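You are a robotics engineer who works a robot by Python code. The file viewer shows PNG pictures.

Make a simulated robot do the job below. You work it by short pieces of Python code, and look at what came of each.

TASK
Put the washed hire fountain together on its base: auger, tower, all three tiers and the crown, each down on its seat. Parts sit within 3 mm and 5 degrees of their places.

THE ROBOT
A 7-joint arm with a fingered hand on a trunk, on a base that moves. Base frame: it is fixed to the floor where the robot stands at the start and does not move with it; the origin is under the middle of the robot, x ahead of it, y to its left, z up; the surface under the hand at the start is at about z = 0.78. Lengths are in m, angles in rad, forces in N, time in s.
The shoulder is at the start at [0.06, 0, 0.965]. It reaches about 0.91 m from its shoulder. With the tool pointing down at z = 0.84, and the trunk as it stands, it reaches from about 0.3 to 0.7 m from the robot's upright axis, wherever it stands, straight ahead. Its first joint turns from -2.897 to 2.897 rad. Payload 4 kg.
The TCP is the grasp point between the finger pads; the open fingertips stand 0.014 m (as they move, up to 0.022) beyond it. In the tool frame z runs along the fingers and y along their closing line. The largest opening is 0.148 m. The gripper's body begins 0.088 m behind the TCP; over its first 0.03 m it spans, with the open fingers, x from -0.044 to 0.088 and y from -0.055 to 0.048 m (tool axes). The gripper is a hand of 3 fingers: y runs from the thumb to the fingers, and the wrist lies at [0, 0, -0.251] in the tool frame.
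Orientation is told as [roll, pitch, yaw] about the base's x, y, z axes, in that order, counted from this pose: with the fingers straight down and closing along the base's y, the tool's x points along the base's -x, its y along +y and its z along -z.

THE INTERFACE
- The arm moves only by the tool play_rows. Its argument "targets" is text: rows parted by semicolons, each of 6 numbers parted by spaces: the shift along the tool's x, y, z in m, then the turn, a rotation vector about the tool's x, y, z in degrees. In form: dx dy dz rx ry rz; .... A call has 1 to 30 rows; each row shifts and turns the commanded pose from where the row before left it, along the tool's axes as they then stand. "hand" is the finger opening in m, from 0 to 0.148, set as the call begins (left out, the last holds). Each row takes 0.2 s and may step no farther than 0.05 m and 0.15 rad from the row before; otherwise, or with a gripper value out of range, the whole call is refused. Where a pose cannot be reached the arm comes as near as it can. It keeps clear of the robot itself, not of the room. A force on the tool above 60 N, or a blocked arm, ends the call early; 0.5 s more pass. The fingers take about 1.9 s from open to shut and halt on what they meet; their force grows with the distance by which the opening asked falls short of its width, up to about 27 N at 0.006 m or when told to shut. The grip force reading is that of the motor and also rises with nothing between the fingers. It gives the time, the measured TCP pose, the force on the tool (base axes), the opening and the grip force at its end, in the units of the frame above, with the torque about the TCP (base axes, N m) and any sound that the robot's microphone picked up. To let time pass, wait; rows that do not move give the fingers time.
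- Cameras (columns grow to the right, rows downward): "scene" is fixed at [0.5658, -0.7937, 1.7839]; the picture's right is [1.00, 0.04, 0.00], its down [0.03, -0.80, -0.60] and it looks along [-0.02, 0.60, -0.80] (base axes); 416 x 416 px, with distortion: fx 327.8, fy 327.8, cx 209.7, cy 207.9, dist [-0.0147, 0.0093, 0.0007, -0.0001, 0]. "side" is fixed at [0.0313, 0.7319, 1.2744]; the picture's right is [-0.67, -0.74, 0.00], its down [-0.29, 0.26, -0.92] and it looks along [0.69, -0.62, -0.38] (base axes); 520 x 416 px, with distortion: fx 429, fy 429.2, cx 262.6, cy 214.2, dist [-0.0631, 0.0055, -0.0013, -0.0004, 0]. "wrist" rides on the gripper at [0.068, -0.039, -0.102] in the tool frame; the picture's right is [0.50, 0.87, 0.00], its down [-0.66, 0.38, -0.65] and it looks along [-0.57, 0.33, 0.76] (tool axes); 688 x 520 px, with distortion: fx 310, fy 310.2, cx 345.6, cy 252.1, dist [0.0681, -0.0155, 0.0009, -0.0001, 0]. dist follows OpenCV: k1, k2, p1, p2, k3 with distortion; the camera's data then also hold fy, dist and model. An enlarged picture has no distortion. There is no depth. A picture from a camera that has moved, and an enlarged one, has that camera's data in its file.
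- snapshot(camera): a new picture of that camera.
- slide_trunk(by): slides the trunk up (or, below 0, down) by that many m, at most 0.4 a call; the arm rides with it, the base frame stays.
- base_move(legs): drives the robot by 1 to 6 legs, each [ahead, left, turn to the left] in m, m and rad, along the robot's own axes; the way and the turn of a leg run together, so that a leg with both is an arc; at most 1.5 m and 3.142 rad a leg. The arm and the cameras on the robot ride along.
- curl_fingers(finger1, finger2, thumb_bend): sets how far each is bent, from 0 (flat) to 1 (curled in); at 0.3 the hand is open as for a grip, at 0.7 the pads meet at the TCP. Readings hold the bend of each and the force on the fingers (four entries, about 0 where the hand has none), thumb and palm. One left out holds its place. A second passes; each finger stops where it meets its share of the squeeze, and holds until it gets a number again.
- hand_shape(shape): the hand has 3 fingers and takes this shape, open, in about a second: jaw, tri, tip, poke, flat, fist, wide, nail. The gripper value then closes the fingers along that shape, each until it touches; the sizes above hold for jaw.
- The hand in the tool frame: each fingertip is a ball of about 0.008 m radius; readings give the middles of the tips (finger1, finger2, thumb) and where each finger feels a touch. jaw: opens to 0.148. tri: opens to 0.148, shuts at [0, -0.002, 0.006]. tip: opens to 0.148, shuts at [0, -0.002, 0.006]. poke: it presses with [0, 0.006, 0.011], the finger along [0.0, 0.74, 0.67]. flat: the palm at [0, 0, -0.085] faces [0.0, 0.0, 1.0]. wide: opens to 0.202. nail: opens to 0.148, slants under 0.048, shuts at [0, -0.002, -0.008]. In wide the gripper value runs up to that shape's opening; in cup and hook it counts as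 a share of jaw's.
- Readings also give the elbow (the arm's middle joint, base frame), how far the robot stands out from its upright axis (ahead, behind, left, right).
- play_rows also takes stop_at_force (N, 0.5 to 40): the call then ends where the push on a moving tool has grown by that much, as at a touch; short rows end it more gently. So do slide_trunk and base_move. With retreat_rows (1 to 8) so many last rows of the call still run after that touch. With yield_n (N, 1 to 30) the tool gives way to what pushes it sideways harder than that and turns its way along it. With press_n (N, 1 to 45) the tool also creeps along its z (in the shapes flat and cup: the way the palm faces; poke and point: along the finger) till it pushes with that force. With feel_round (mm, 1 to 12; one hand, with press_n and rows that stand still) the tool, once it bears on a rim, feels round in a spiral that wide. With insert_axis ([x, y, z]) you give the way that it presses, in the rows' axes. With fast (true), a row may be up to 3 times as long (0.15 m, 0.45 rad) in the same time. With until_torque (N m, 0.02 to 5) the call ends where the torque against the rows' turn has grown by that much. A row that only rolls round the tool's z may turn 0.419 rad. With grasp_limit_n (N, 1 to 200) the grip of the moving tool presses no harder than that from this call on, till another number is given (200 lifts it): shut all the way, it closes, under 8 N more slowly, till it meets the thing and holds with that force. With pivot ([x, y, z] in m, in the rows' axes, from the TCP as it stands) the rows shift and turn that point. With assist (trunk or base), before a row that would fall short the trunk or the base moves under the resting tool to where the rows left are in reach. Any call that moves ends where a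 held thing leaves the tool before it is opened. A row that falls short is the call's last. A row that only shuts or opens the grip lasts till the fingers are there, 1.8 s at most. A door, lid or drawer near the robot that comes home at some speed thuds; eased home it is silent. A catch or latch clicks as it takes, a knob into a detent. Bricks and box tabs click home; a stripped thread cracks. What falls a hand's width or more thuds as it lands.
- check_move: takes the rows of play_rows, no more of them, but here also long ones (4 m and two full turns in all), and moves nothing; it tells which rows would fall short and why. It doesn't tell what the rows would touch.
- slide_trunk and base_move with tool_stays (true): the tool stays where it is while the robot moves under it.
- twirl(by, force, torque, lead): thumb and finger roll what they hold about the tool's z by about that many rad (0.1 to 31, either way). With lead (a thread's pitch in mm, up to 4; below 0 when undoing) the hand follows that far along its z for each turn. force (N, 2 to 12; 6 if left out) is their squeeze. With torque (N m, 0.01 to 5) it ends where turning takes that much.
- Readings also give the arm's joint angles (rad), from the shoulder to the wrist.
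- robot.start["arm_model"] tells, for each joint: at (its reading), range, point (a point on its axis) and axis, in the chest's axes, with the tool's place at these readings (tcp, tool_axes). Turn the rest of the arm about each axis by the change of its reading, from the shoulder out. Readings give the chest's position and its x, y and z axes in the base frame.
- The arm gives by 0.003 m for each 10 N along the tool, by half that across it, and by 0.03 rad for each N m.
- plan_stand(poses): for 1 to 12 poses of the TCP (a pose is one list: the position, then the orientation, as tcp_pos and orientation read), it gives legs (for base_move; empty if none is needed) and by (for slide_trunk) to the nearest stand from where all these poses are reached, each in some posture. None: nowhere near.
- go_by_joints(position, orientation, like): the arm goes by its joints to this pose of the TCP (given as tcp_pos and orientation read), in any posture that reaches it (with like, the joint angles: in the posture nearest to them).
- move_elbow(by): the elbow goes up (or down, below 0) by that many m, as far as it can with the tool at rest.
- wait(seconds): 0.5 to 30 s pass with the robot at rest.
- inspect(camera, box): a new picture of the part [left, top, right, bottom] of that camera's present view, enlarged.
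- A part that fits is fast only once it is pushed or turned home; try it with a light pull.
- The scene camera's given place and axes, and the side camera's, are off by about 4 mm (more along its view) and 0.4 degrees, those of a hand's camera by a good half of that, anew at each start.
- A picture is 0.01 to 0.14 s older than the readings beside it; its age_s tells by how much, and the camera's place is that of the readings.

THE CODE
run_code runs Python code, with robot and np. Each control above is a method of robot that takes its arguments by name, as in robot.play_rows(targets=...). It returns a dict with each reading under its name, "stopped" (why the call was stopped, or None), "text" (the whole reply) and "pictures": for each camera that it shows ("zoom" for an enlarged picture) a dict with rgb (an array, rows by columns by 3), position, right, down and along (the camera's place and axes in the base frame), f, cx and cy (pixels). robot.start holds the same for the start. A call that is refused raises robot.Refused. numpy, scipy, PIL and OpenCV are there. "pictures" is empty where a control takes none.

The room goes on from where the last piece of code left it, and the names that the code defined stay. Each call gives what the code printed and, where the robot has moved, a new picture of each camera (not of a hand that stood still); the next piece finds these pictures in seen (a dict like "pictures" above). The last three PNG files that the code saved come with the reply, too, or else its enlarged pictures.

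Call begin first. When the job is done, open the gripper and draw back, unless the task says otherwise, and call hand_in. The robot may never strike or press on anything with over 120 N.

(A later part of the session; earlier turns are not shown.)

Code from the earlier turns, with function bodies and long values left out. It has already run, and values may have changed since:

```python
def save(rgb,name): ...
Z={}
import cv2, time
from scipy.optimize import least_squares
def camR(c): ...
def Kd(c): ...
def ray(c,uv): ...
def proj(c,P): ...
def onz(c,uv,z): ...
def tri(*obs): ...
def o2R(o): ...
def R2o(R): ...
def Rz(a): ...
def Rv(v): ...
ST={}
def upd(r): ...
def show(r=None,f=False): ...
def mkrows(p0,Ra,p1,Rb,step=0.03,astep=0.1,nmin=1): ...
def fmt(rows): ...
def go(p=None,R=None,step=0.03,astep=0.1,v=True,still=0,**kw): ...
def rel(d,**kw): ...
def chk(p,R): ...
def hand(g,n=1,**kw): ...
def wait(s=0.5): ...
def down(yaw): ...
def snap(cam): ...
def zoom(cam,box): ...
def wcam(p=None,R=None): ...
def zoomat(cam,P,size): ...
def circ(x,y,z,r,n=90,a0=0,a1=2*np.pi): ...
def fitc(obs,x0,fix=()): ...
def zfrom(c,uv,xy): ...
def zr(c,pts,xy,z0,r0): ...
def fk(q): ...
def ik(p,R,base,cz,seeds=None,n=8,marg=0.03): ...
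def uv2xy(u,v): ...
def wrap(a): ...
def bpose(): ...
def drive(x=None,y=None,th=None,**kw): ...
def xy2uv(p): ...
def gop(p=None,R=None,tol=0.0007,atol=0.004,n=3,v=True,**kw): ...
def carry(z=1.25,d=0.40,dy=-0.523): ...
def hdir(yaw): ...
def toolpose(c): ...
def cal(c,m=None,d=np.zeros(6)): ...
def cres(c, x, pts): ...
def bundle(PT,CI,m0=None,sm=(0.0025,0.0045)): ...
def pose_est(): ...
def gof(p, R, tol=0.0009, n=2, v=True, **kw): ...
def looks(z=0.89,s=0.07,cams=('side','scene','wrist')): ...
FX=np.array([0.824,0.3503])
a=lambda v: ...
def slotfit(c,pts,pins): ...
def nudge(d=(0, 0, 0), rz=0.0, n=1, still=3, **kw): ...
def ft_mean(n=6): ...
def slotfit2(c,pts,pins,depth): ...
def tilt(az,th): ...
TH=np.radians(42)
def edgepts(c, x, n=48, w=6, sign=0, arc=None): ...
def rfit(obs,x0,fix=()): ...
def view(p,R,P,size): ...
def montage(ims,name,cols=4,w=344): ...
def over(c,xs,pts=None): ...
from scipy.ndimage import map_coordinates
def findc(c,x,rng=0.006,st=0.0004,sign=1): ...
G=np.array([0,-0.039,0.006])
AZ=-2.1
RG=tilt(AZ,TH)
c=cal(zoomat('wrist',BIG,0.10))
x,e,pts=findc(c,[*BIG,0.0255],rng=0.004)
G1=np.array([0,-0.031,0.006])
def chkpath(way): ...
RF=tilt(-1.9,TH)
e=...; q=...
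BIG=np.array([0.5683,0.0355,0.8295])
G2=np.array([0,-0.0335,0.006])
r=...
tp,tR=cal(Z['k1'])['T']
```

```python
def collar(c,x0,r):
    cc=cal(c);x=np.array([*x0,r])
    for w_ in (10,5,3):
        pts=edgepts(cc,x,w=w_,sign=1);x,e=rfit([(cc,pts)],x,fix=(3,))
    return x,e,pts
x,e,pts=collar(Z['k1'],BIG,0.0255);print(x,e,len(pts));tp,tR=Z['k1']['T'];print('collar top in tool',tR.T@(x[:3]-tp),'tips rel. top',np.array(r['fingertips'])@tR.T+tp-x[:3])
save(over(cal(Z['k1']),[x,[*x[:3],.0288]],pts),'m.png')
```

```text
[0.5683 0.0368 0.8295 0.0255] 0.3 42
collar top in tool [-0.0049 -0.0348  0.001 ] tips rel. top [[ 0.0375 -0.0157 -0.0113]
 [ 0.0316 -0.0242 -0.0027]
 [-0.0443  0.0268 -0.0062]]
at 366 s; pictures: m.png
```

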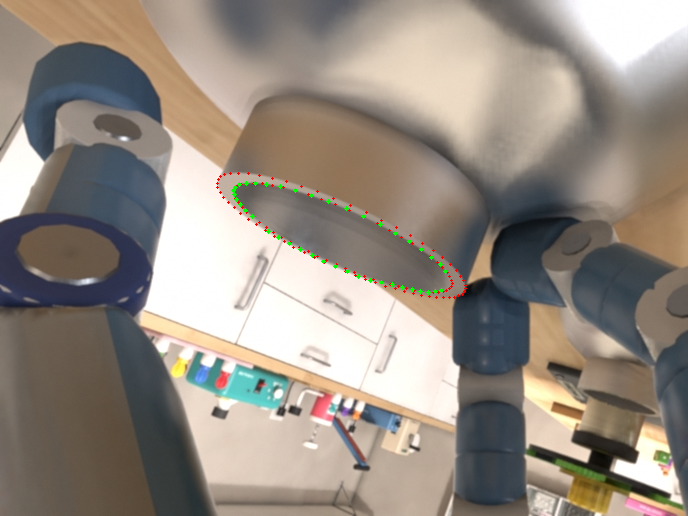

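```python
r=nudge(RG@np.array([0,-0.003,0])+[0,0,0.0003],n=4,stop_at_force=2.5,grasp_limit_n=14);show(r,True)
r=upd(robot.curl_fingers(thumb_bend=0.35));show(r,True)
r=upd(robot.curl_fingers(thumb_bend=0.47));show(r,True)
r=wait(1.0);show(r,True);print(r.get('touch'))
Z['k3']=zoomat('wrist',BIG,0.12)
```

```text
t 368.0 p [0.5971, 0.0238, 0.8284] o [0.008, -0.733, -2.108] F [0.48, -0.23, 0.61] M [0.03, 0.03, 0.0] gap 0.0768 gf 0.7 stop None
t 368.0 p [0.5971, 0.0238, 0.8284] o [0.008, -0.733, -2.108] F [0.48, -0.23, 0.61] M [0.03, 0.03, 0.0] gap 0.0768 gf 0.7 stop None
  tips [[0.007, 0.0042, 0.0053], [-0.0075, 0.0051, 0.0073], [-0.0005, -0.0862, 0.0042]] ff [1.6, 0.0, 0.0, 0.0, 0.0, 0.0] bend [0.7, 0.69, 0.32] 
  q [-0.028, 1.309, -0.33, 1.025, -0.576, 0.312, -0.284] elbow [0.7016, 0.4354, 1.1983] base [0.6197, 0.8231, -1.355] trunk [-0.579, 0.011]
t 369.1 p [0.5972, 0.0237, 0.8285] o [0.008, -0.735, -2.107] F [0.38, -0.26, 0.79] M [0.0, -0.04, 0.0] gap 0.0669 gf 0.4 stop None
  tips [[0.007, 0.0042, 0.0053], [-0.0071, 0.0049, 0.0066], [0.0005, -0.0769, 0.0058]] ff [1.6, 0.1, 0.0, 0.0, 0.0, 0.0] bend [0.7, 0.69, 0.36] 
  q [-0.028, 1.309, -0.33, 1.025, -0.576, 0.312, -0.284] elbow [0.7016, 0.4354, 1.1983] base [0.6197, 0.8231, -1.355] trunk [-0.579, 0.011]
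t 370.3 p [0.5966, 0.0239, 0.8289] o [0.014, -0.734, -2.109] F [-0.39, 0.3, 1.05] M [-0.08, -0.11, 0.0] gap 0.0508 gf 12.9 stop None
  tips [[0.0055, 0.0065, 0.0062], [-0.0079, 0.0085, 0.0065], [-0.0002, -0.058, 0.007]] ff [8.4, 5.4, 0.0, 0.0, 12.3, 0.0] bend [0.69, 0.68, 0.46] 
  q [-0.028, 1.307, -0.332, 1.028, -0.574, 0.309, -0.283] elbow [0.6963, 0.4371, 1.1984] base [0.6197, 0.8231, -1.355] trunk [-0.579, 0.011]
t 371.3 p [0.5979, 0.0232, 0.8287] o [0.006, -0.732, -2.104] F [0.39, 0.19, 1.28] M [-0.08, -0.13, -0.04] gap 0.0507 gf 16.0 stop None
  tips [[0.0055, 0.0065, 0.0062], [-0.0085, 0.0058, 0.0069], [0.0001, -0.0587, 0.0055]] ff [9.3, 8.8, 0.0, 0.0, 14.3, 0.0] bend [0.7, 0.68, 0.43] 
  q [-0.024, 1.309, -0.325, 1.019, -0.576, 0.321, -0.291] elbow [0.6989, 0.4377, 1.195] base [0.6198, 0.8231, -1.355] trunk [-0.579, 0.011]
[[0.0059, 0.0025, 0.0108], [-0.0074, 0.0021, 0.006], [0.0001, -0.0546, 0.004]]
at 371 s; pictures: scene, wrist, side, 370_zoom.png
```

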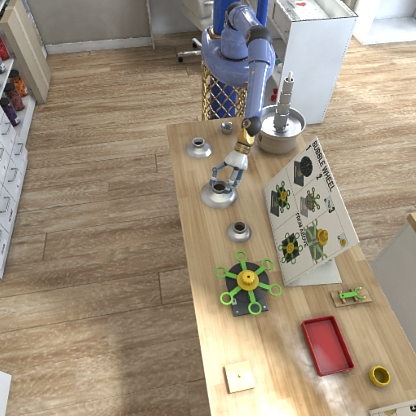

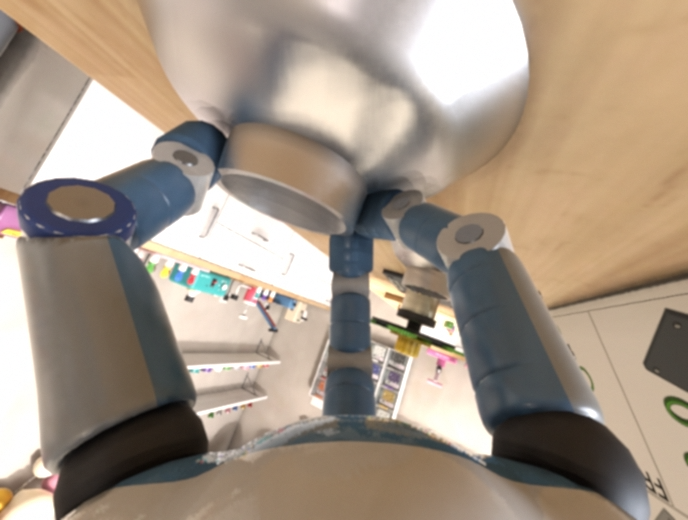

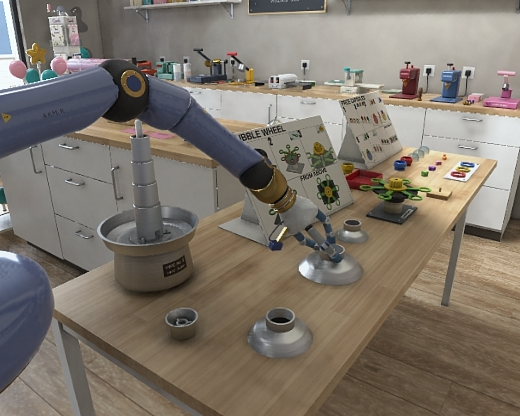

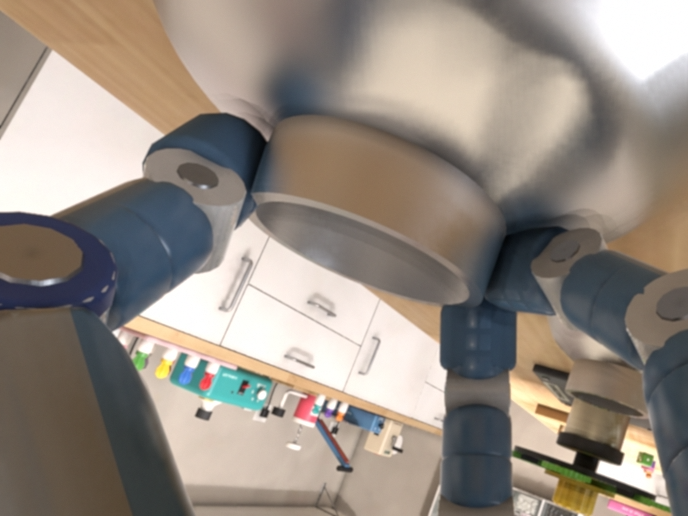

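```python
r=nudge([0,0,0.015],n=6);r=wait(1.0);show(r,True);print(r.get('touch'))
Z['k4']=zoom('wrist',[120,0,560,300]);Z['k5']=zoomat('side',BIG+[0,0,0.0],0.17);Z['k6']=zoomat('scene',BIG+[0,0,0.0],0.2)
```

```text
t 373.2 p [0.5966, 0.0233, 0.8425] o [0.0, -0.731, -2.101] F [-0.19, -0.15, -1.34] M [0.04, -0.07, -0.01] gap 0.0507 gf 15.1 stop None
t 374.2 p [0.5966, 0.0234, 0.8424] o [0.0, -0.731, -2.101] F [0.09, -0.08, -1.31] M [0.0, -0.04, 0.03] gap 0.0507 gf 14.9 stop None
  tips [[0.0071, 0.0076, 0.0068], [-0.007, 0.0072, 0.0068], [0.0001, -0.0587, 0.0055]] ff [8.1, 9.0, 0.0, 0.1, 13.9, 0.1] bend [0.69, 0.69, 0.44] 
  q [-0.023, 1.274, -0.314, 1.04, -0.576, 0.333, -0.309] elbow [0.6958, 0.4388, 1.2086] base [0.6197, 0.8231, -1.355] trunk [-0.579, 0.011]
[[0.0073, 0.0014, 0.0089], [-0.0063, 0.0017, 0.0051], [0.0002, -0.0543, 0.0047]]
at 374 s; pictures: scene, wrist, side, 374_zoom.png, 375_zoom.png, 376_zoom.png
```

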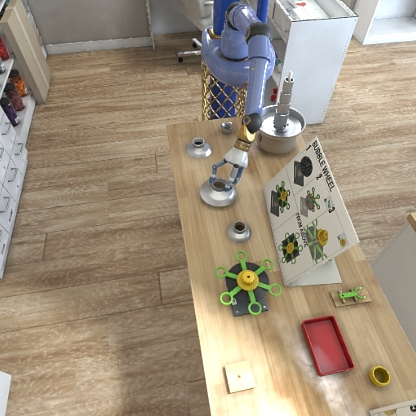

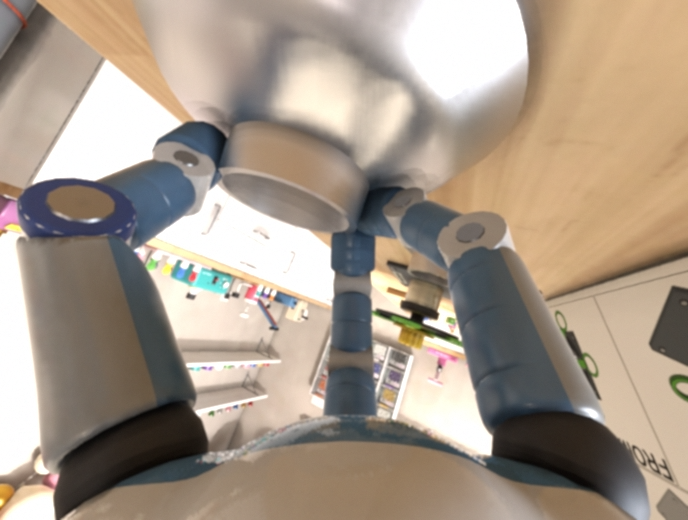

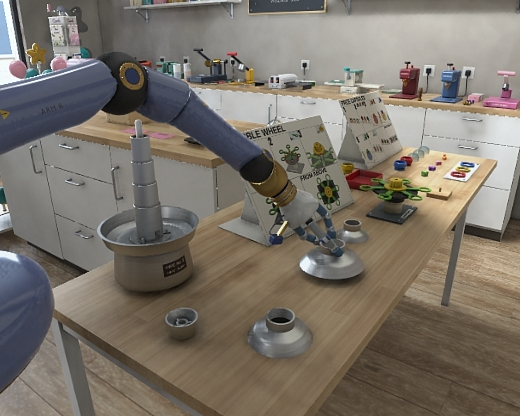

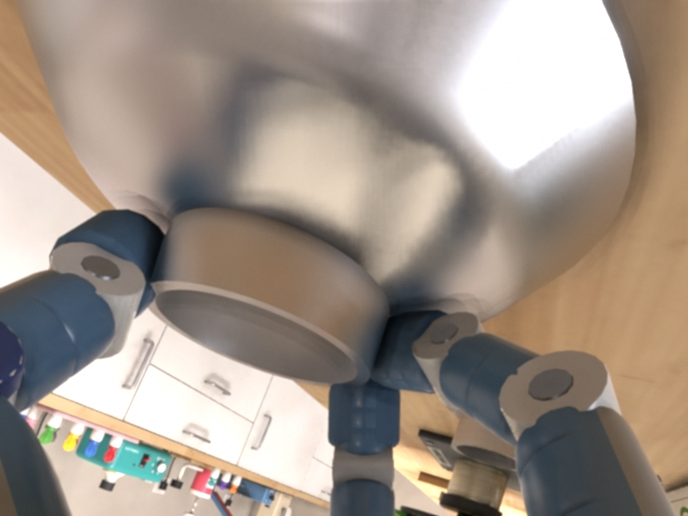

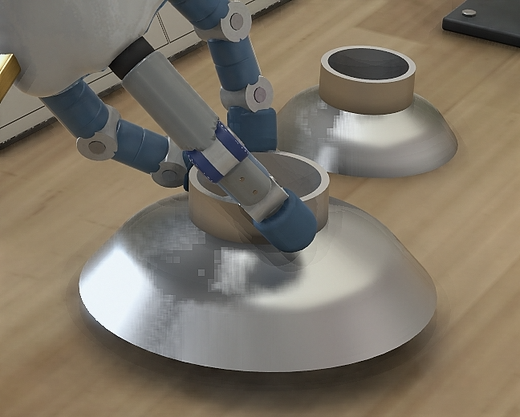

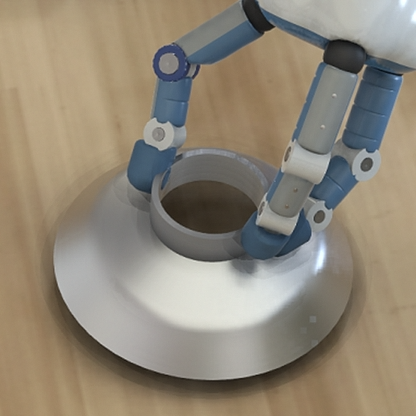

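```python
def circ5(y,r,dz=0,n=360):
    R=Rv([y[3],y[4],0]);t=np.linspace(0,2*np.pi,n,endpoint=False)
    return np.c_[r*np.cos(t),r*np.sin(t),np.full(n,dz)]@R.T+np.array(y[:3])
def fit5(obs,y0,fix=()):
    y0=np.array(y0,float);free=[i for i in range(5) if i not in fix]
    def res(v):
        y=y0.copy();y[free]=v;out=[]
        for c,pts,r,dz in obs:
            uv=proj(c,circ5(y,r,dz));pts=np.array(pts,float);D=uv[None]-pts[:,None];i=np.argmin((D**2).sum(2),1);t=uv[(i+1)%360]-uv[i-1];t/=np.linalg.norm(t,axis=1)[:,None];d=D[np.arange(len(pts)),i]
            out.append(d[:,0]*t[:,1]-d[:,1]*t[:,0])
        return np.concatenate(out)
    sc_=np.array([1e-3]*3+[2e-2]*2)[free]
    s=least_squares(lambda u:res(y0[free]+(u-1)*sc_),np.ones(len(free)),diff_step=1e-2,loss='soft_l1',f_scale=0.7);y=y0.copy();y[free]=y0[free]+(s.x-1)*sc_
    return y,round(float(np.median(np.abs(s.fun))),2)
def edge5(c,y,r,dz=0,w=5,sign=1,n=72):
    g=cv2.GaussianBlur(cv2.cvtColor(np.asarray(c['rgb']).astype(np.uint8),cv2.COLOR_RGB2GRAY).astype(np.float32),(0,0),1.0)
    uv=proj(c,circ5(y,r,dz,n));uv2=proj(c,circ5(y,r*1.01,dz,n));out=[]
    tt=np.roll(uv,-1,0)-np.roll(uv,1,0);nn=np.c_[tt[:,1],-tt[:,0]];nn/=np.linalg.norm(nn,axis=1)[:,None];nn*=np.sign(((uv2-uv)*nn).sum(1))[:,None]
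    s=np.arange(-w,w+.01,.25)
    for u,k in zip(uv,nn):
        if not(w+2<u[0]<g.shape[1]-w-2 and w+2<u[1]<g.shape[0]-w-2):continue
        d=np.gradient(map_coordinates(g,[u[1]+s*k[1],u[0]+s*k[0]],order=1));d=d*sign if sign else np.abs(d);i=np.argmax(d)
        if d[i]>0.3 and 0<i<len(s)-1:out.append(u+s[i]*k)
    return out
def over5(c,items,pts=()):
    im=np.asarray(c['rgb']).astype(np.uint8).copy()
    for y,r,dz in items:
        for u in proj(c,circ5(y,r,dz,90)):
            if np.all(np.abs(u)<5000):cv2.circle(im,(int(round(u[0])),int(round(u[1]))),1,(255,0,0),-1)
    for u in pts:cv2.circle(im,(int(round(u[0])),int(round(u[1]))),1,(0,255,0),-1)
    return im
y,e=fit5([(Z['k5'],[(80,287),(437,296),(260,372),(130,345),(390,345)],.0738,0),(Z['k6'],[(53,258),(353,280),(205,380),(100,345),(310,350)],.0738,0)],[.57,.035,.794,0,0]);print('rim',y,e)
Z['k7']=zoom('wrist',[200,110,390,250]);c=cal(Z['k7']);tp,tR=c['T']
y=np.r_[tp+tR@np.array([-0.0045,-0.0265,0.001]),0,0]
for w_ in (12,8,5,3):
    pts=edge5(c,y,.0255,w=w_);y,e=fit5([(c,pts,.0255,0)],y)
print(y,e,len(pts),'in tool',tR.T@(y[:3]-tp))
save(over5(c,[(y,.0288,0),(y,.0288,-.017)],pts),'m.png')
```

```text
rim [ 0.5666  0.0355  0.7926 -0.0031  0.0732] 0.54
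[ 0.5674  0.0275  0.8434 -0.0346  0.0551] 0.72 49 in tool [-0.0084 -0.0269  0.0077]
at 374 s; pictures: m.png
```

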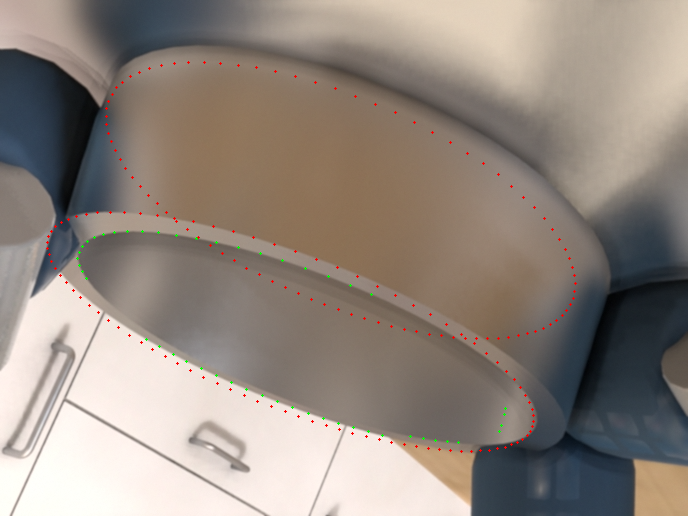

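```python
im=np.asarray(Z['k7']['rgb']).astype(float);im=np.clip((im-70)*3.0,0,255);save(cv2.resize(im.astype(np.uint8),None,fx=1.5,fy=1.5,interpolation=cv2.INTER_CUBIC),'m.png')
```

```text
at 374 s; pictures: m.png
```

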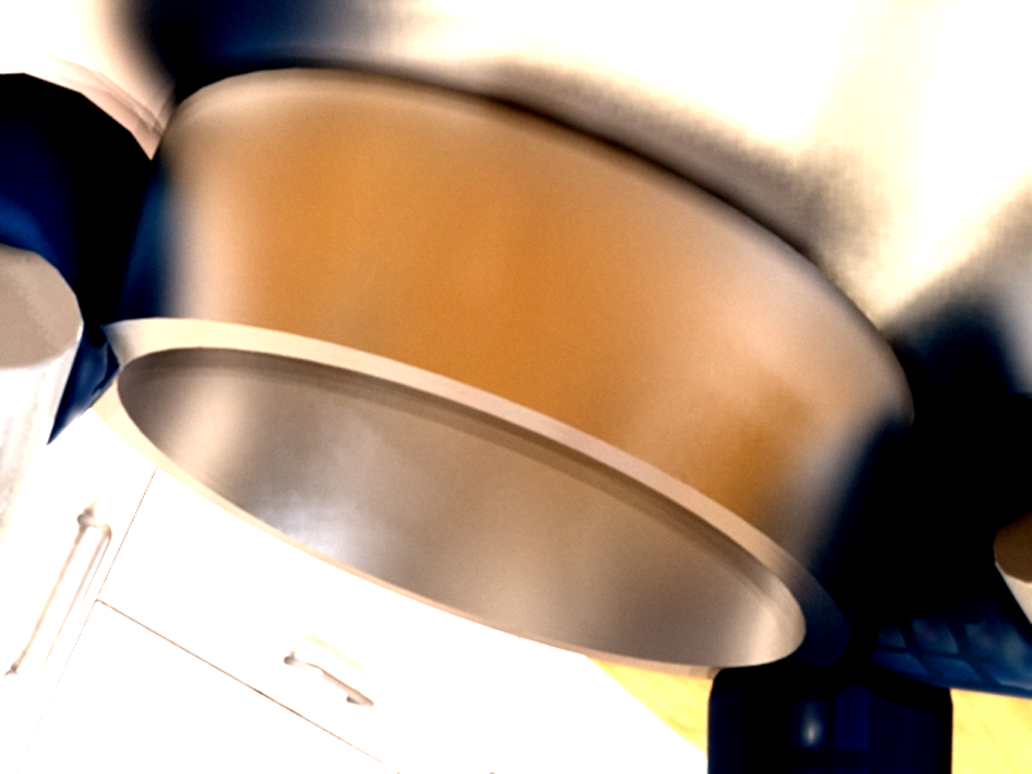

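```python
pi_=np.array([(118,385),(135,358),(195,348),(300,360),(450,404),(600,463),(720,530),(790,592),(805,630),(780,659),(720,668),(620,657),(450,607),(300,543),(200,482),(140,428)])/1.5-0.17
po_=np.array([(170,317),(300,336),(450,380),(600,440),(720,507),(800,568),(848,630)])/1.5-0.17
y,e=fit5([(c,pi_,.0255,0),(c,po_,.0289,0)],np.r_[tp+tR@np.array([-0.0045,-0.0265,0.001]),0,0]);print(y,e,'in tool',tR.T@(y[:3]-tp))
y,e=fit5([(c,pi_,.0255,0)],y);print(y,e,'in tool',tR.T@(y[:3]-tp))
pts=edge5(c,y,.0255,w=2.5,sign=0);y,e=fit5([(c,pts,.0255,0)],y);print(y,e,'in tool',tR.T@(y[:3]-tp))
save(over5(c,[(y,.0289,0),(y,.0289,-.017)],pts),'m.png')
```

```text
[ 0.5727  0.0348  0.8453 -0.0001  0.0446] 0.42 in tool [-0.0029 -0.026   0.0003]
[0.5728 0.0349 0.8453 0.0004 0.0464] 0.46 in tool [-0.0029 -0.026   0.0002]
[0.5728 0.035  0.8453 0.0002 0.048 ] 0.17 in tool [-0.0028 -0.026   0.0002]
at 374 s; pictures: m.png
```

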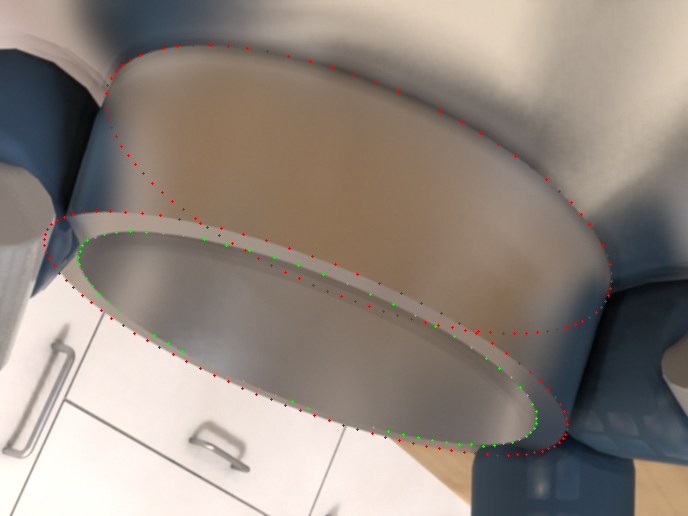

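```python
HC=tR.T@(y[:3]-tp);HN=tR.T@Rv([y[3],y[4],0])@np.array([0,0,1.])
def levelR(az):
    R=tilt(az,TH);n=R@HN;ax=np.cross(n,[0,0,1.]);return Rv(ax/np.linalg.norm(ax)*np.arcsin(np.linalg.norm(ax)))@R
def held(r_,box=[200,110,390,250],show_=True):
    global HC,HN
    c=cal(zoom('wrist',box));tp,tR=c['T'];n=tR@HN;y=np.r_[tp+tR@HC,-n[1],n[0]]
    for w_ in (4,3,2.5):
        pts=edge5(c,y,r_,w=w_,sign=0);y,e=fit5([(c,pts,r_,0)],y)
    hc=tR.T@(y[:3]-tp);hn=tR.T@Rv([y[3],y[4],0])@np.array([0,0,1.])
    print('held',y,e,len(pts),'shift in hand',hc-HC,'turn',hn-HN)
    if show_:save(over5(c,[(y,r_+.0034,0),(y,r_+.0034,-.017)],pts),'held.png')
    return y,hc,hn,c
AZF=-1.9
r=nudge([0,0,0.09],n=8)
for P_,az in [([0.62,0.20,1.08],-2.05),([0.66,0.29,1.20],AZF)]:
    R=levelR(az);r=go(np.array(P_)-R@HC,R,step=0.012,astep=0.04)
r=wait(1.0);show(r,True)
y,hc,hn,c=held(.0255)
```

```text
t 376.5 p [0.5972, 0.0237, 0.9337] o [0.0, -0.731, -2.101] F [-0.56, 0.22, -0.87] M [-0.01, -0.04, 0.02] gap 0.0507 gf 15.3 stop None
t 380.7 p [0.6435, 0.1909, 1.0781] o [0.057, -0.714, -2.088] F [-0.1, 0.3, -0.3] M [-0.01, -0.01, -0.01] gap 0.0507 gf 14.4 stop None
t 383.9 p [0.6856, 0.2852, 1.2004] o [0.061, -0.7, -1.941] F [-0.4, 0.0, -0.7] M [0.0, -0.05, -0.02] gap 0.0507 gf 13.5 stop None
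t 384.9 p [0.6855, 0.285, 1.2001] o [0.061, -0.7, -1.941] F [0.03, 0.22, -1.32] M [-0.04, -0.01, -0.01] gap 0.0507 gf 13.1 stop None
  tips [[0.0081, 0.0072, 0.0069], [-0.0073, 0.0069, 0.0061], [0.0002, -0.0575, 0.0057]] ff [6.6, 7.7, 0.0, 0.0, 13.1, 0.1] bend [0.68, 0.69, 0.44] 
  q [-0.393, -0.031, -0.309, 1.993, -0.628, 0.658, -0.524] elbow [0.6345, 0.7392, 1.4806] base [0.6197, 0.8231, -1.355] trunk [-0.579, 0.011]
held [ 0.66    0.2912  1.2    -0.0035  0.0087] 0.8 28 shift in hand [ 0.0003 -0.     -0.0003] turn [ 0.0097  0.0125 -0.0074]
at 385 s; pictures: scene, wrist, side, held.png
```

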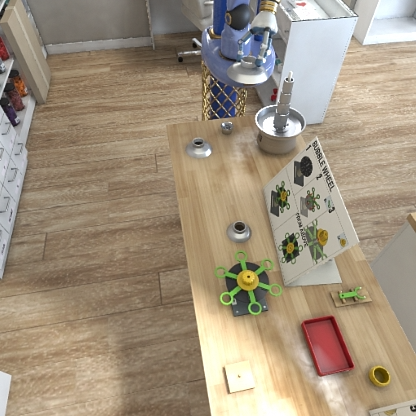

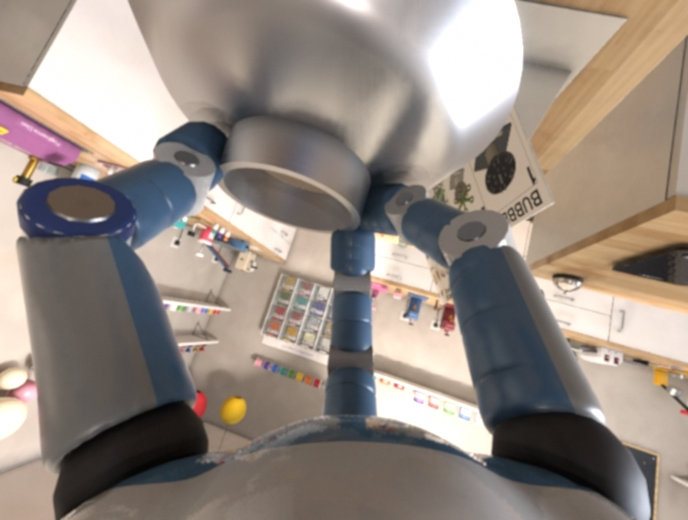

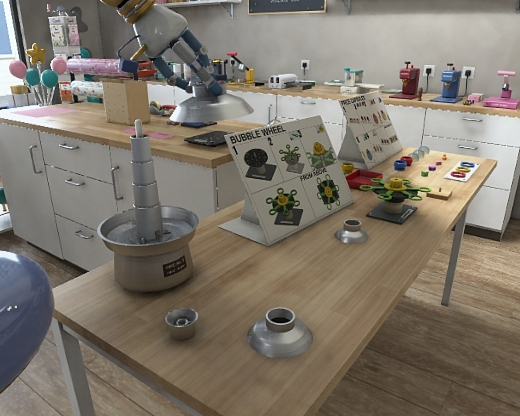

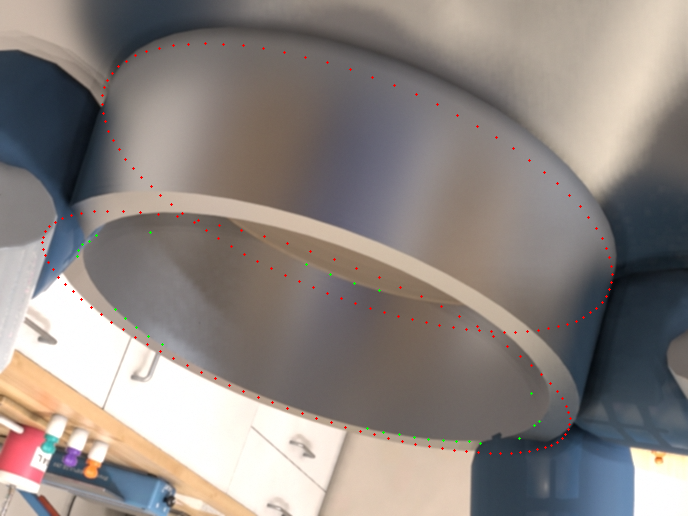

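```python
from scipy.optimize import differential_evolution
def pinproj(c,P):
    Q=(P-np.array(c['position']))@camR(c).T;return np.c_[c['f']*Q[:,0]/Q[:,2]+c['cx'],c['f']*Q[:,1]/Q[:,2]+c['cy']]
def globalfit(c,y0,circles,rp=0.004,ra=0.2):
    im=np.asarray(c['rgb']).astype(np.float32);g=cv2.GaussianBlur(im.mean(2),(0,0),1.8)
    gx=cv2.Sobel(g,cv2.CV_32F,1,0)/8;gy=cv2.Sobel(g,cv2.CV_32F,0,1)/8
    def cost(y):
        s=0
        for r_,dz in circles:
            uv=pinproj(c,circ5(y,r_,dz,100));t=np.roll(uv,-1,0)-np.roll(uv,1,0);L_=np.linalg.norm(t,axis=1);t/=L_[:,None]
            a_=map_coordinates(gx,[uv[:,1],uv[:,0]],order=1);b_=map_coordinates(gy,[uv[:,1],uv[:,0]],order=1)
            s+=np.mean(np.minimum(np.abs(a_*t[:,1]-b_*t[:,0]),2.5)-0.7*np.minimum(np.abs(a_*t[:,0]+b_*t[:,1]),2.5))
        return -s
    b=[(v-d,v+d) for v,d in zip(y0,[rp]*3+[ra]*2)]
    o=differential_evolution(cost,b,popsize=25,maxiter=150,tol=1e-4,seed=1,polish=False);return o.x,o.fun
def held(r_,box=[190,100,400,255],show_=True,c=None,extra=()):
    c=cal(zoom('wrist',box)) if c is None else c;tp,tR=c['T'];n=tR@HN;y=np.r_[tp+tR@HC,-n[1],n[0]]
    y,f=globalfit(c,y,[(r_,0),(r_+.0034,0)])
    pts=edge5(c,y,r_,w=2.5,sign=0);y,e=fit5([(c,pts,r_,0)],y)
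    hc=tR.T@(y[:3]-tp);hn=tR.T@Rv([y[3],y[4],0])@np.array([0,0,1.])
    print('held',y,round(f,2),e,len(pts),'in hand',hc,'theta',round(np.degrees(np.arctan2(-hn[0],-hn[2])),1),'side',round(np.degrees(hn[1]),1))
    if show_:save(over5(c,[(y,r_+.0034,0),(y,r_+.0034,-.017)]+list(extra),pts),'held.png')
    return y,hc,hn,c
print('before: theta',np.degrees(np.arctan2(-HN[0],-HN[2])),'side',np.degrees(HN[1]),HC)
y,hc,hn,c=held(.0255,c=c)
r=wait(3.0);show(r,True)
y,hc,hn,c=held(.0255)
```

```text
before: theta 40.51927370372582 side 2.3948784202989954 [-0.0028 -0.026   0.0002]
held [ 0.6606  0.2913  1.1988 -0.0585  0.0295] -3.87 0.11 33 in hand [-0.0015 -0.0255  0.0007] theta 36.4 side 3.2
t 387.9 p [0.6855, 0.285, 1.2001] o [0.061, -0.7, -1.941] F [0.05, 0.13, -1.24] M [-0.01, -0.04, 0.0] gap 0.0507 gf 13.7 stop None
  tips [[0.0081, 0.0072, 0.0069], [-0.0073, 0.0069, 0.0061], [0.0002, -0.0575, 0.0057]] ff [6.7, 7.8, 0.1, 0.0, 13.1, 0.1] bend [0.68, 0.69, 0.44] 
  q [-0.393, -0.031, -0.309, 1.993, -0.628, 0.658, -0.524] elbow [0.6345, 0.7392, 1.4806] base [0.6197, 0.8231, -1.355] trunk [-0.579, 0.011]
held [ 0.6606  0.2914  1.1988 -0.0567  0.0312] -3.89 0.17 33 in hand [-0.0015 -0.0256  0.0006] theta 36.5 side 3.3
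at 388 s; pictures: scene, wrist, side, held.png
```

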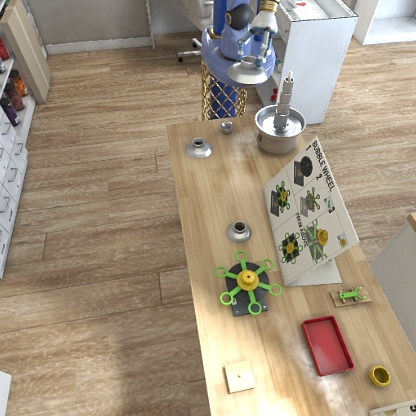

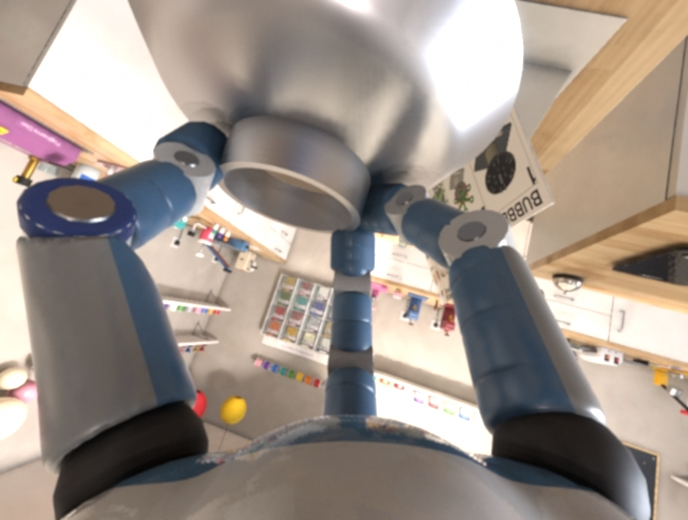

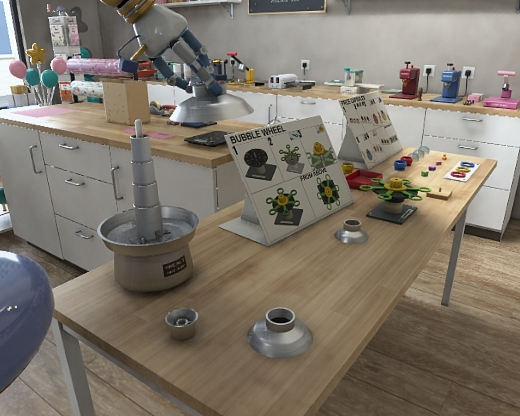

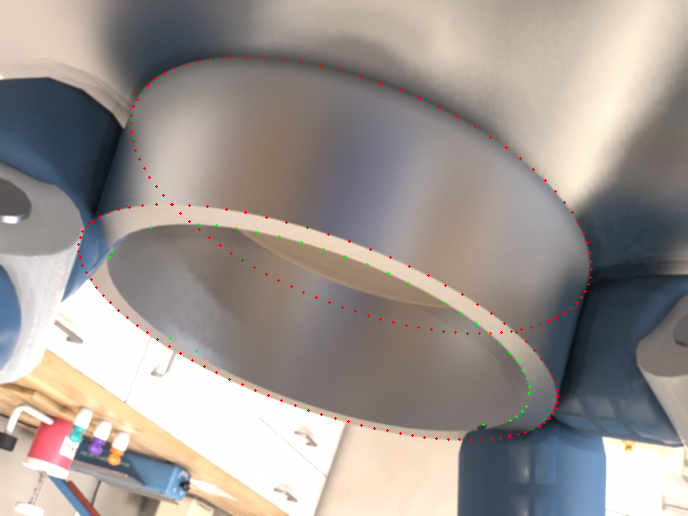

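```python
HC,HN=hc,hn
def nvec(theta,side):
    return np.array([-np.sin(theta)*np.cos(side),np.sin(side),-np.cos(theta)*np.cos(side)])
def levelR(az,hn=None):
    hn=HN if hn is None else hn
    R=tilt(az,np.arctan2(-hn[0],-hn[2]));n=R@hn;ax=np.cross(n,[0,0,1.])
    return R if np.linalg.norm(ax)<1e-9 else Rv(ax/np.linalg.norm(ax)*np.arcsin(np.linalg.norm(ax)))@R
R=levelR(-2.1)
r=go(np.array([0.60,0.15,1.03])-R@HC,R,step=0.012,astep=0.03)
SP=np.array([0.575,0.07])
r=go(np.array([*SP,0.875])-R@HC,R,step=0.012,astep=0.03,still=3)
y,hc,hn,c=held(.0255);HC,HN=hc,hn
R=levelR(-2.1,nvec(np.radians(48),np.radians(2.5)))
r=go(np.array([*SP,0.865])-R@HC,R,step=0.005,astep=0.02,still=2)
r=go(np.array([*SP,0.829])-R@HC,R,step=0.002,still=3,stop_at_force=7);r=wait(0.5);show(r,True)
HN=nvec(np.radians(46),np.radians(2.5))
y,hc,hn,c=held(.0255)
Z['k5']=zoomat('side',[*SP,0.81],0.19)
```

```text
t 392.4 p [0.6215, 0.1373, 1.0313] o [0.069, -0.641, -2.138] F [0.3, 0.4, -1.5] M [-0.03, -0.02, -0.01] gap 0.0507 gf 13.3 stop None
t 396.0 p [0.5975, 0.058, 0.8767] o [0.074, -0.633, -2.14] F [-0.04, -0.21, -1.22] M [-0.03, -0.03, -0.01] gap 0.0507 gf 13.2 stop None
held [ 0.5755  0.0703  0.8751 -0.0414  0.0303] -3.95 0.17 57 in hand [-0.0005 -0.0256  0.0001] theta 33.4 side 3.7
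t 398.7 p [0.5985, 0.0571, 0.8654] o [0.062, -0.832, -2.151] F [0.27, -0.03, -0.92] M [-0.05, -0.03, -0.03] gap 0.0507 gf 13.4 stop None
t 403.2 p [0.5969, 0.0583, 0.8348] o [0.086, -0.841, -2.162] F [-1.02, 0.87, 5.39] M [-0.11, -0.11, -0.04] gap 0.0515 gf 9.5 stop stopped in row 20: the force on the tool changed by as much as was asked; the commanded pose now lies on the row's line, as far along as the tool got
  err 0.0051 0.0147
t 403.7 p [0.5969, 0.0583, 0.8349] o [0.086, -0.841, -2.162] F [-0.55, 0.14, 2.65] M [-0.12, -0.13, 0.04] gap 0.0515 gf 9.0 stop None
  tips [[0.0121, 0.0086, 0.0079], [-0.0085, -0.0001, 0.0056], [0.0003, -0.0573, 0.0064]] ff [5.6, 4.6, 0.0, 0.0, 8.1, 0.0] bend [0.66, 0.7, 0.44] 
  q [-0.304, 1.319, -0.703, 1.349, -0.318, -0.009, -0.188] elbow [0.7753, 0.4633, 1.2006] base [0.6197, 0.8231, -1.355] trunk [-0.58, 0.01]
held [ 0.5752  0.0678  0.8296 -0.0013  0.0028] -3.2 0.3 51 in hand [ 0.0009 -0.0238  0.0041] theta 48.2 side 3.4
at 404 s; pictures: scene, wrist, side, held.png
```

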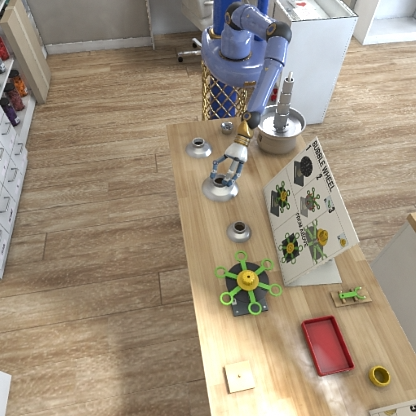

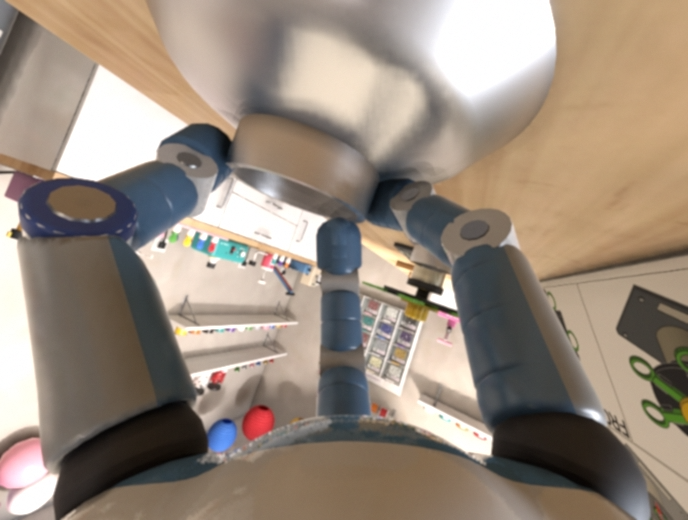

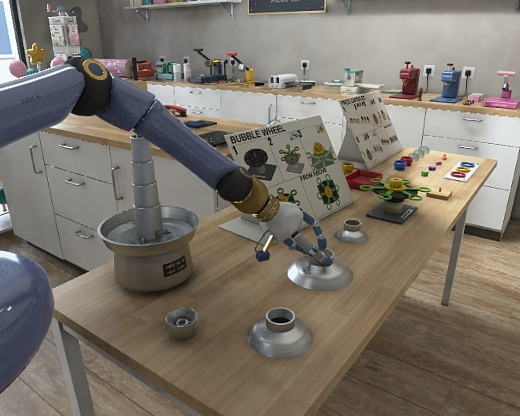

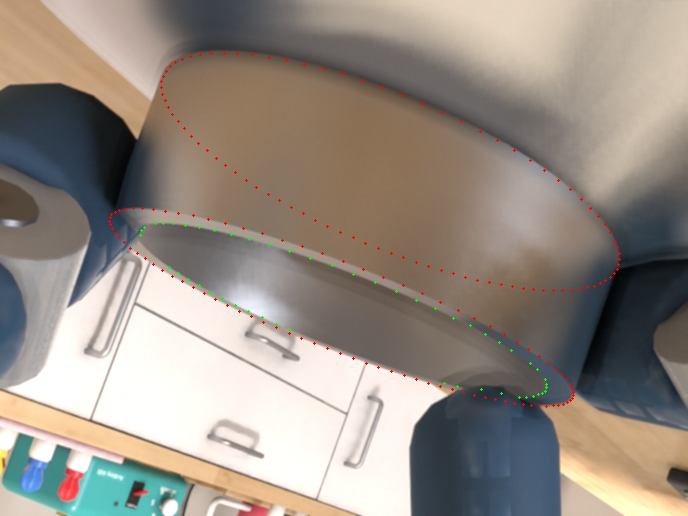

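```python
def armclear(r=None):
    r=r or ST['r'];e=np.array(r['elbow']);wv=ST['p']-0.251*ST['R'][:,2];b=bpose();s=np.array([b[0]+0.06*np.cos(b[2]),b[1]+0.06*np.sin(b[2]),r['chest position'][2]])
    pts=np.vstack([np.linspace(s,e,20),np.linspace(e,wv,20),np.linspace(wv,wv+0.1*ST['R'][:,2],6)])
    d=np.hypot(np.linalg.norm(pts[:,:2]-FX,axis=1),np.maximum(pts[:,2]-1.127,0));return round(float(d.min()),3)
print(armclear())
r=upd(robot.curl_fingers(finger2=0.5,thumb_bend=0.3));r=wait(0.5);show(r,True)
r=nudge(ST['R']@np.array([0,0.005,0])+[0,0,0.001],n=3);print(armclear())
r=nudge([0,0,0.05],n=5);show(r,True);print(armclear())
TH=np.radians(46)
r=go(np.array([0.58,0.11,1.0]),tilt(-1.8,0.6),astep=0.05,step=0.015);show(r,True);print(armclear())
r=go(np.array([0.59,0.09,0.96]),tilt(-1.15,0.7),astep=0.05,step=0.015);show(r,True);print(armclear())
```

```text
0.087
t 405.5 p [0.5978, 0.0586, 0.8328] o [0.079, -0.84, -2.156] F [0.42, -0.13, 0.27] M [0.02, 0.02, -0.02] gap 0.0727 gf 1.1 stop None
  tips [[0.0114, 0.0083, 0.0089], [-0.029, 0.0119, 0.0051], [0.0002, -0.0785, 0.0077]] ff [0.7, 0.0, 0.0, 0.1, 0.1, 0.1] bend [0.65, 0.58, 0.33] 
  q [-0.302, 1.319, -0.702, 1.346, -0.319, -0.003, -0.19] elbow [0.7757, 0.4626, 1.2015] base [0.6197, 0.8231, -1.355] trunk [-0.58, 0.01]
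t 407.0 p [0.6009, 0.0544, 0.8343] o [0.077, -0.84, -2.156] F [-0.12, 0.19, 0.01] M [-0.03, 0.01, 0.0] gap 0.0812 gf 0.0 stop None
0.085
t 408.9 p [0.601, 0.0547, 0.8846] o [0.077, -0.84, -2.156] F [-0.38, 0.09, -0.21] M [0.01, -0.05, 0.03] gap 0.0813 gf 0.0 stop None
t 408.9 p [0.601, 0.0547, 0.8846] o [0.077, -0.84, -2.156] F [-0.38, 0.09, -0.21] M [0.01, -0.05, 0.03] gap 0.0813 gf 0.0 stop None
  tips [[0.0117, 0.0078, 0.0084], [-0.0382, 0.0219, 0.0059], [0.0008, -0.0872, 0.0043]] ff [0.1, 0.1, 0.0, 0.0, 0.0, 0.0] bend [0.65, 0.5, 0.3] 
  q [-0.29, 1.185, -0.661, 1.393, -0.365, 0.051, -0.244] elbow [0.7684, 0.4719, 1.2473] base [0.6197, 0.8231, -1.355] trunk [-0.58, 0.01]
0.098
t 411.3 p [0.58, 0.1094, 1.0002] o [-0.003, -0.602, -1.798] F [-0.4, 0.4, -0.2] M [-0.01, -0.01, 0.01] gap 0.0822 gf 0.2 stop None
t 411.3 p [0.58, 0.1094, 1.0002] o [-0.003, -0.602, -1.798] F [-0.4, 0.4, -0.2] M [-0.01, -0.01, 0.01] gap 0.0822 gf 0.2 stop None
  tips [[0.0117, 0.0078, 0.0084], [-0.0382, 0.0219, 0.0059], [0.0001, -0.0887, 0.0042]] ff [0.1, 0.0, 0.0, 0.1, 0.0, 0.0] bend [0.65, 0.5, 0.3] 
  q [0.337, 0.691, 0.122, 1.56, -0.557, 0.344, -0.92] elbow [0.6074, 0.5235, 1.383] base [0.6198, 0.8231, -1.355] trunk [-0.58, 0.01]
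0.245
t 414.6 p [0.5898, 0.0908, 0.96] o [0.005, -0.703, -1.154] F [0.3, -0.6, 1.1] M [-0.01, 0.0, -0.04] gap 0.0821 gf 0.0 stop None
t 414.6 p [0.5898, 0.0908, 0.96] o [0.005, -0.703, -1.154] F [0.3, -0.6, 1.1] M [-0.01, 0.0, -0.04] gap 0.0821 gf 0.0 stop None
  tips [[0.0117, 0.0078, 0.0084], [-0.0382, 0.0219, 0.0059], [0.0001, -0.0887, 0.0042]] ff [0.0, 0.0, 0.0, 0.1, 0.0, 0.0] bend [0.65, 0.5, 0.3] 
  q [0.939, 1.025, 0.848, 1.48, -0.675, 0.335, -1.794] elbow [0.4539, 0.5181, 1.2984] base [0.6197, 0.8231, -1.355] trunk [-0.58, 0.01]
0.32
at 415 s; pictures: scene, wrist, side
```

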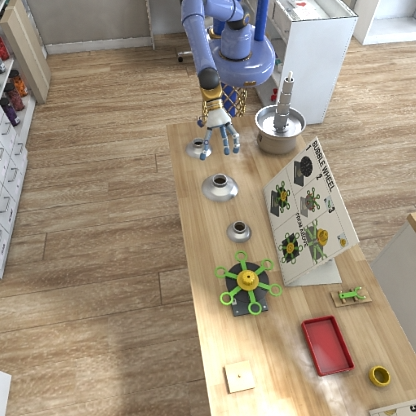

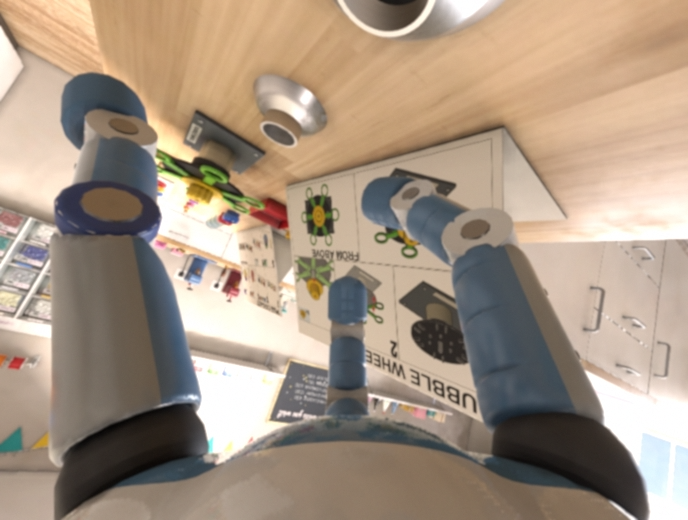

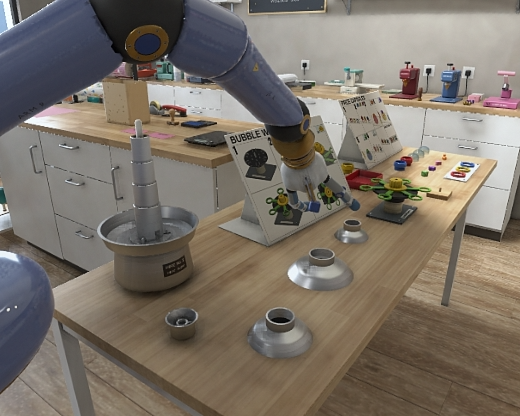

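```python
r=upd(robot.curl_fingers(finger1=0.6,finger2=0.45,thumb_bend=0.28));r=upd(robot.curl_fingers(finger1=0.71));r=wait(1.0);show(r,True)
cdir=np.array([0.11,0.994,0]);TH=np.radians(47)
NG=np.array([-np.sin(TH)*cdir[1],np.sin(TH)*cdir[0],-np.cos(TH)])
AZ=-1.35;RG=levelR(AZ,NG);print(RG@NG,R2o(RG))
F1=np.array(r['fingertips'][0]);print(F1)
BIG=np.array([0.5752,0.0678,0.8295])
def gp(gap,Ro): return F1-cdir*(Ro+0.008+gap)
r=gof(BIG+[0,0,0.03]-RG@gp(0.007,.0289),RG,step=0.012,astep=0.05);show(r,True)
c=cal(zoomat('wrist',BIG,0.10));x,e,pts=findc(c,[*BIG,0.0255],rng=0.004);print(x,e,len(pts),rfit([(c,pts)],[*BIG,0.0255],fix=(3,)))
```

```text
t 418.2 p [0.5898, 0.0906, 0.9598] o [0.006, -0.702, -1.156] F [-0.01, 0.14, 0.05] M [-0.03, -0.02, 0.02] gap 0.0774 gf 0.1 stop None
  tips [[0.004, 0.0028, 0.0049], [-0.0472, 0.0269, 0.0056], [-0.0005, -0.0888, 0.0032]] ff [0.1, 0.0, 0.0, 0.0, 0.0, 0.0] bend [0.71, 0.45, 0.3] 
  q [0.939, 1.026, 0.848, 1.48, -0.675, 0.333, -1.792] elbow [0.4523, 0.5209, 1.2998] base [0.6197, 0.8231, -1.355] trunk [-0.58, 0.01]
[-0. -0.  1.] [ 0.1174 -0.8139 -1.4355]
[0.004  0.0028 0.0049]
t 422.5 p [0.6159, 0.0809, 0.8659] o [0.12, -0.815, -1.437] F [0.41, 0.12, -0.06] M [-0.01, 0.0, -0.03] gap 0.0785 gf 0.1 stop None
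t 422.5 p [0.6159, 0.0809, 0.8659] o [0.12, -0.815, -1.437] F [0.41, 0.12, -0.06] M [-0.01, 0.0, -0.03] gap 0.0785 gf 0.1 stop None
  tips [[0.0049, 0.0029, 0.0043], [-0.0472, 0.0269, 0.0056], [-0.0004, -0.0897, 0.0041]] ff [0.0, 0.0, 0.0, 0.1, 0.0, 0.0] bend [0.71, 0.45, 0.3] 
  q [0.649, 1.079, 0.429, 1.548, -0.557, -0.162, -1.531] elbow [0.513, 0.4759, 1.2755] base [0.6197, 0.8231, -1.355] trunk [-0.58, 0.01]
[0.5748 0.0693 0.8295 0.0253] 0.01 48 (array([0.575 , 0.0681, 0.829 , 0.0255]), 0.01)
at 423 s; pictures: scene, wrist, side, 412_zoom.png
```

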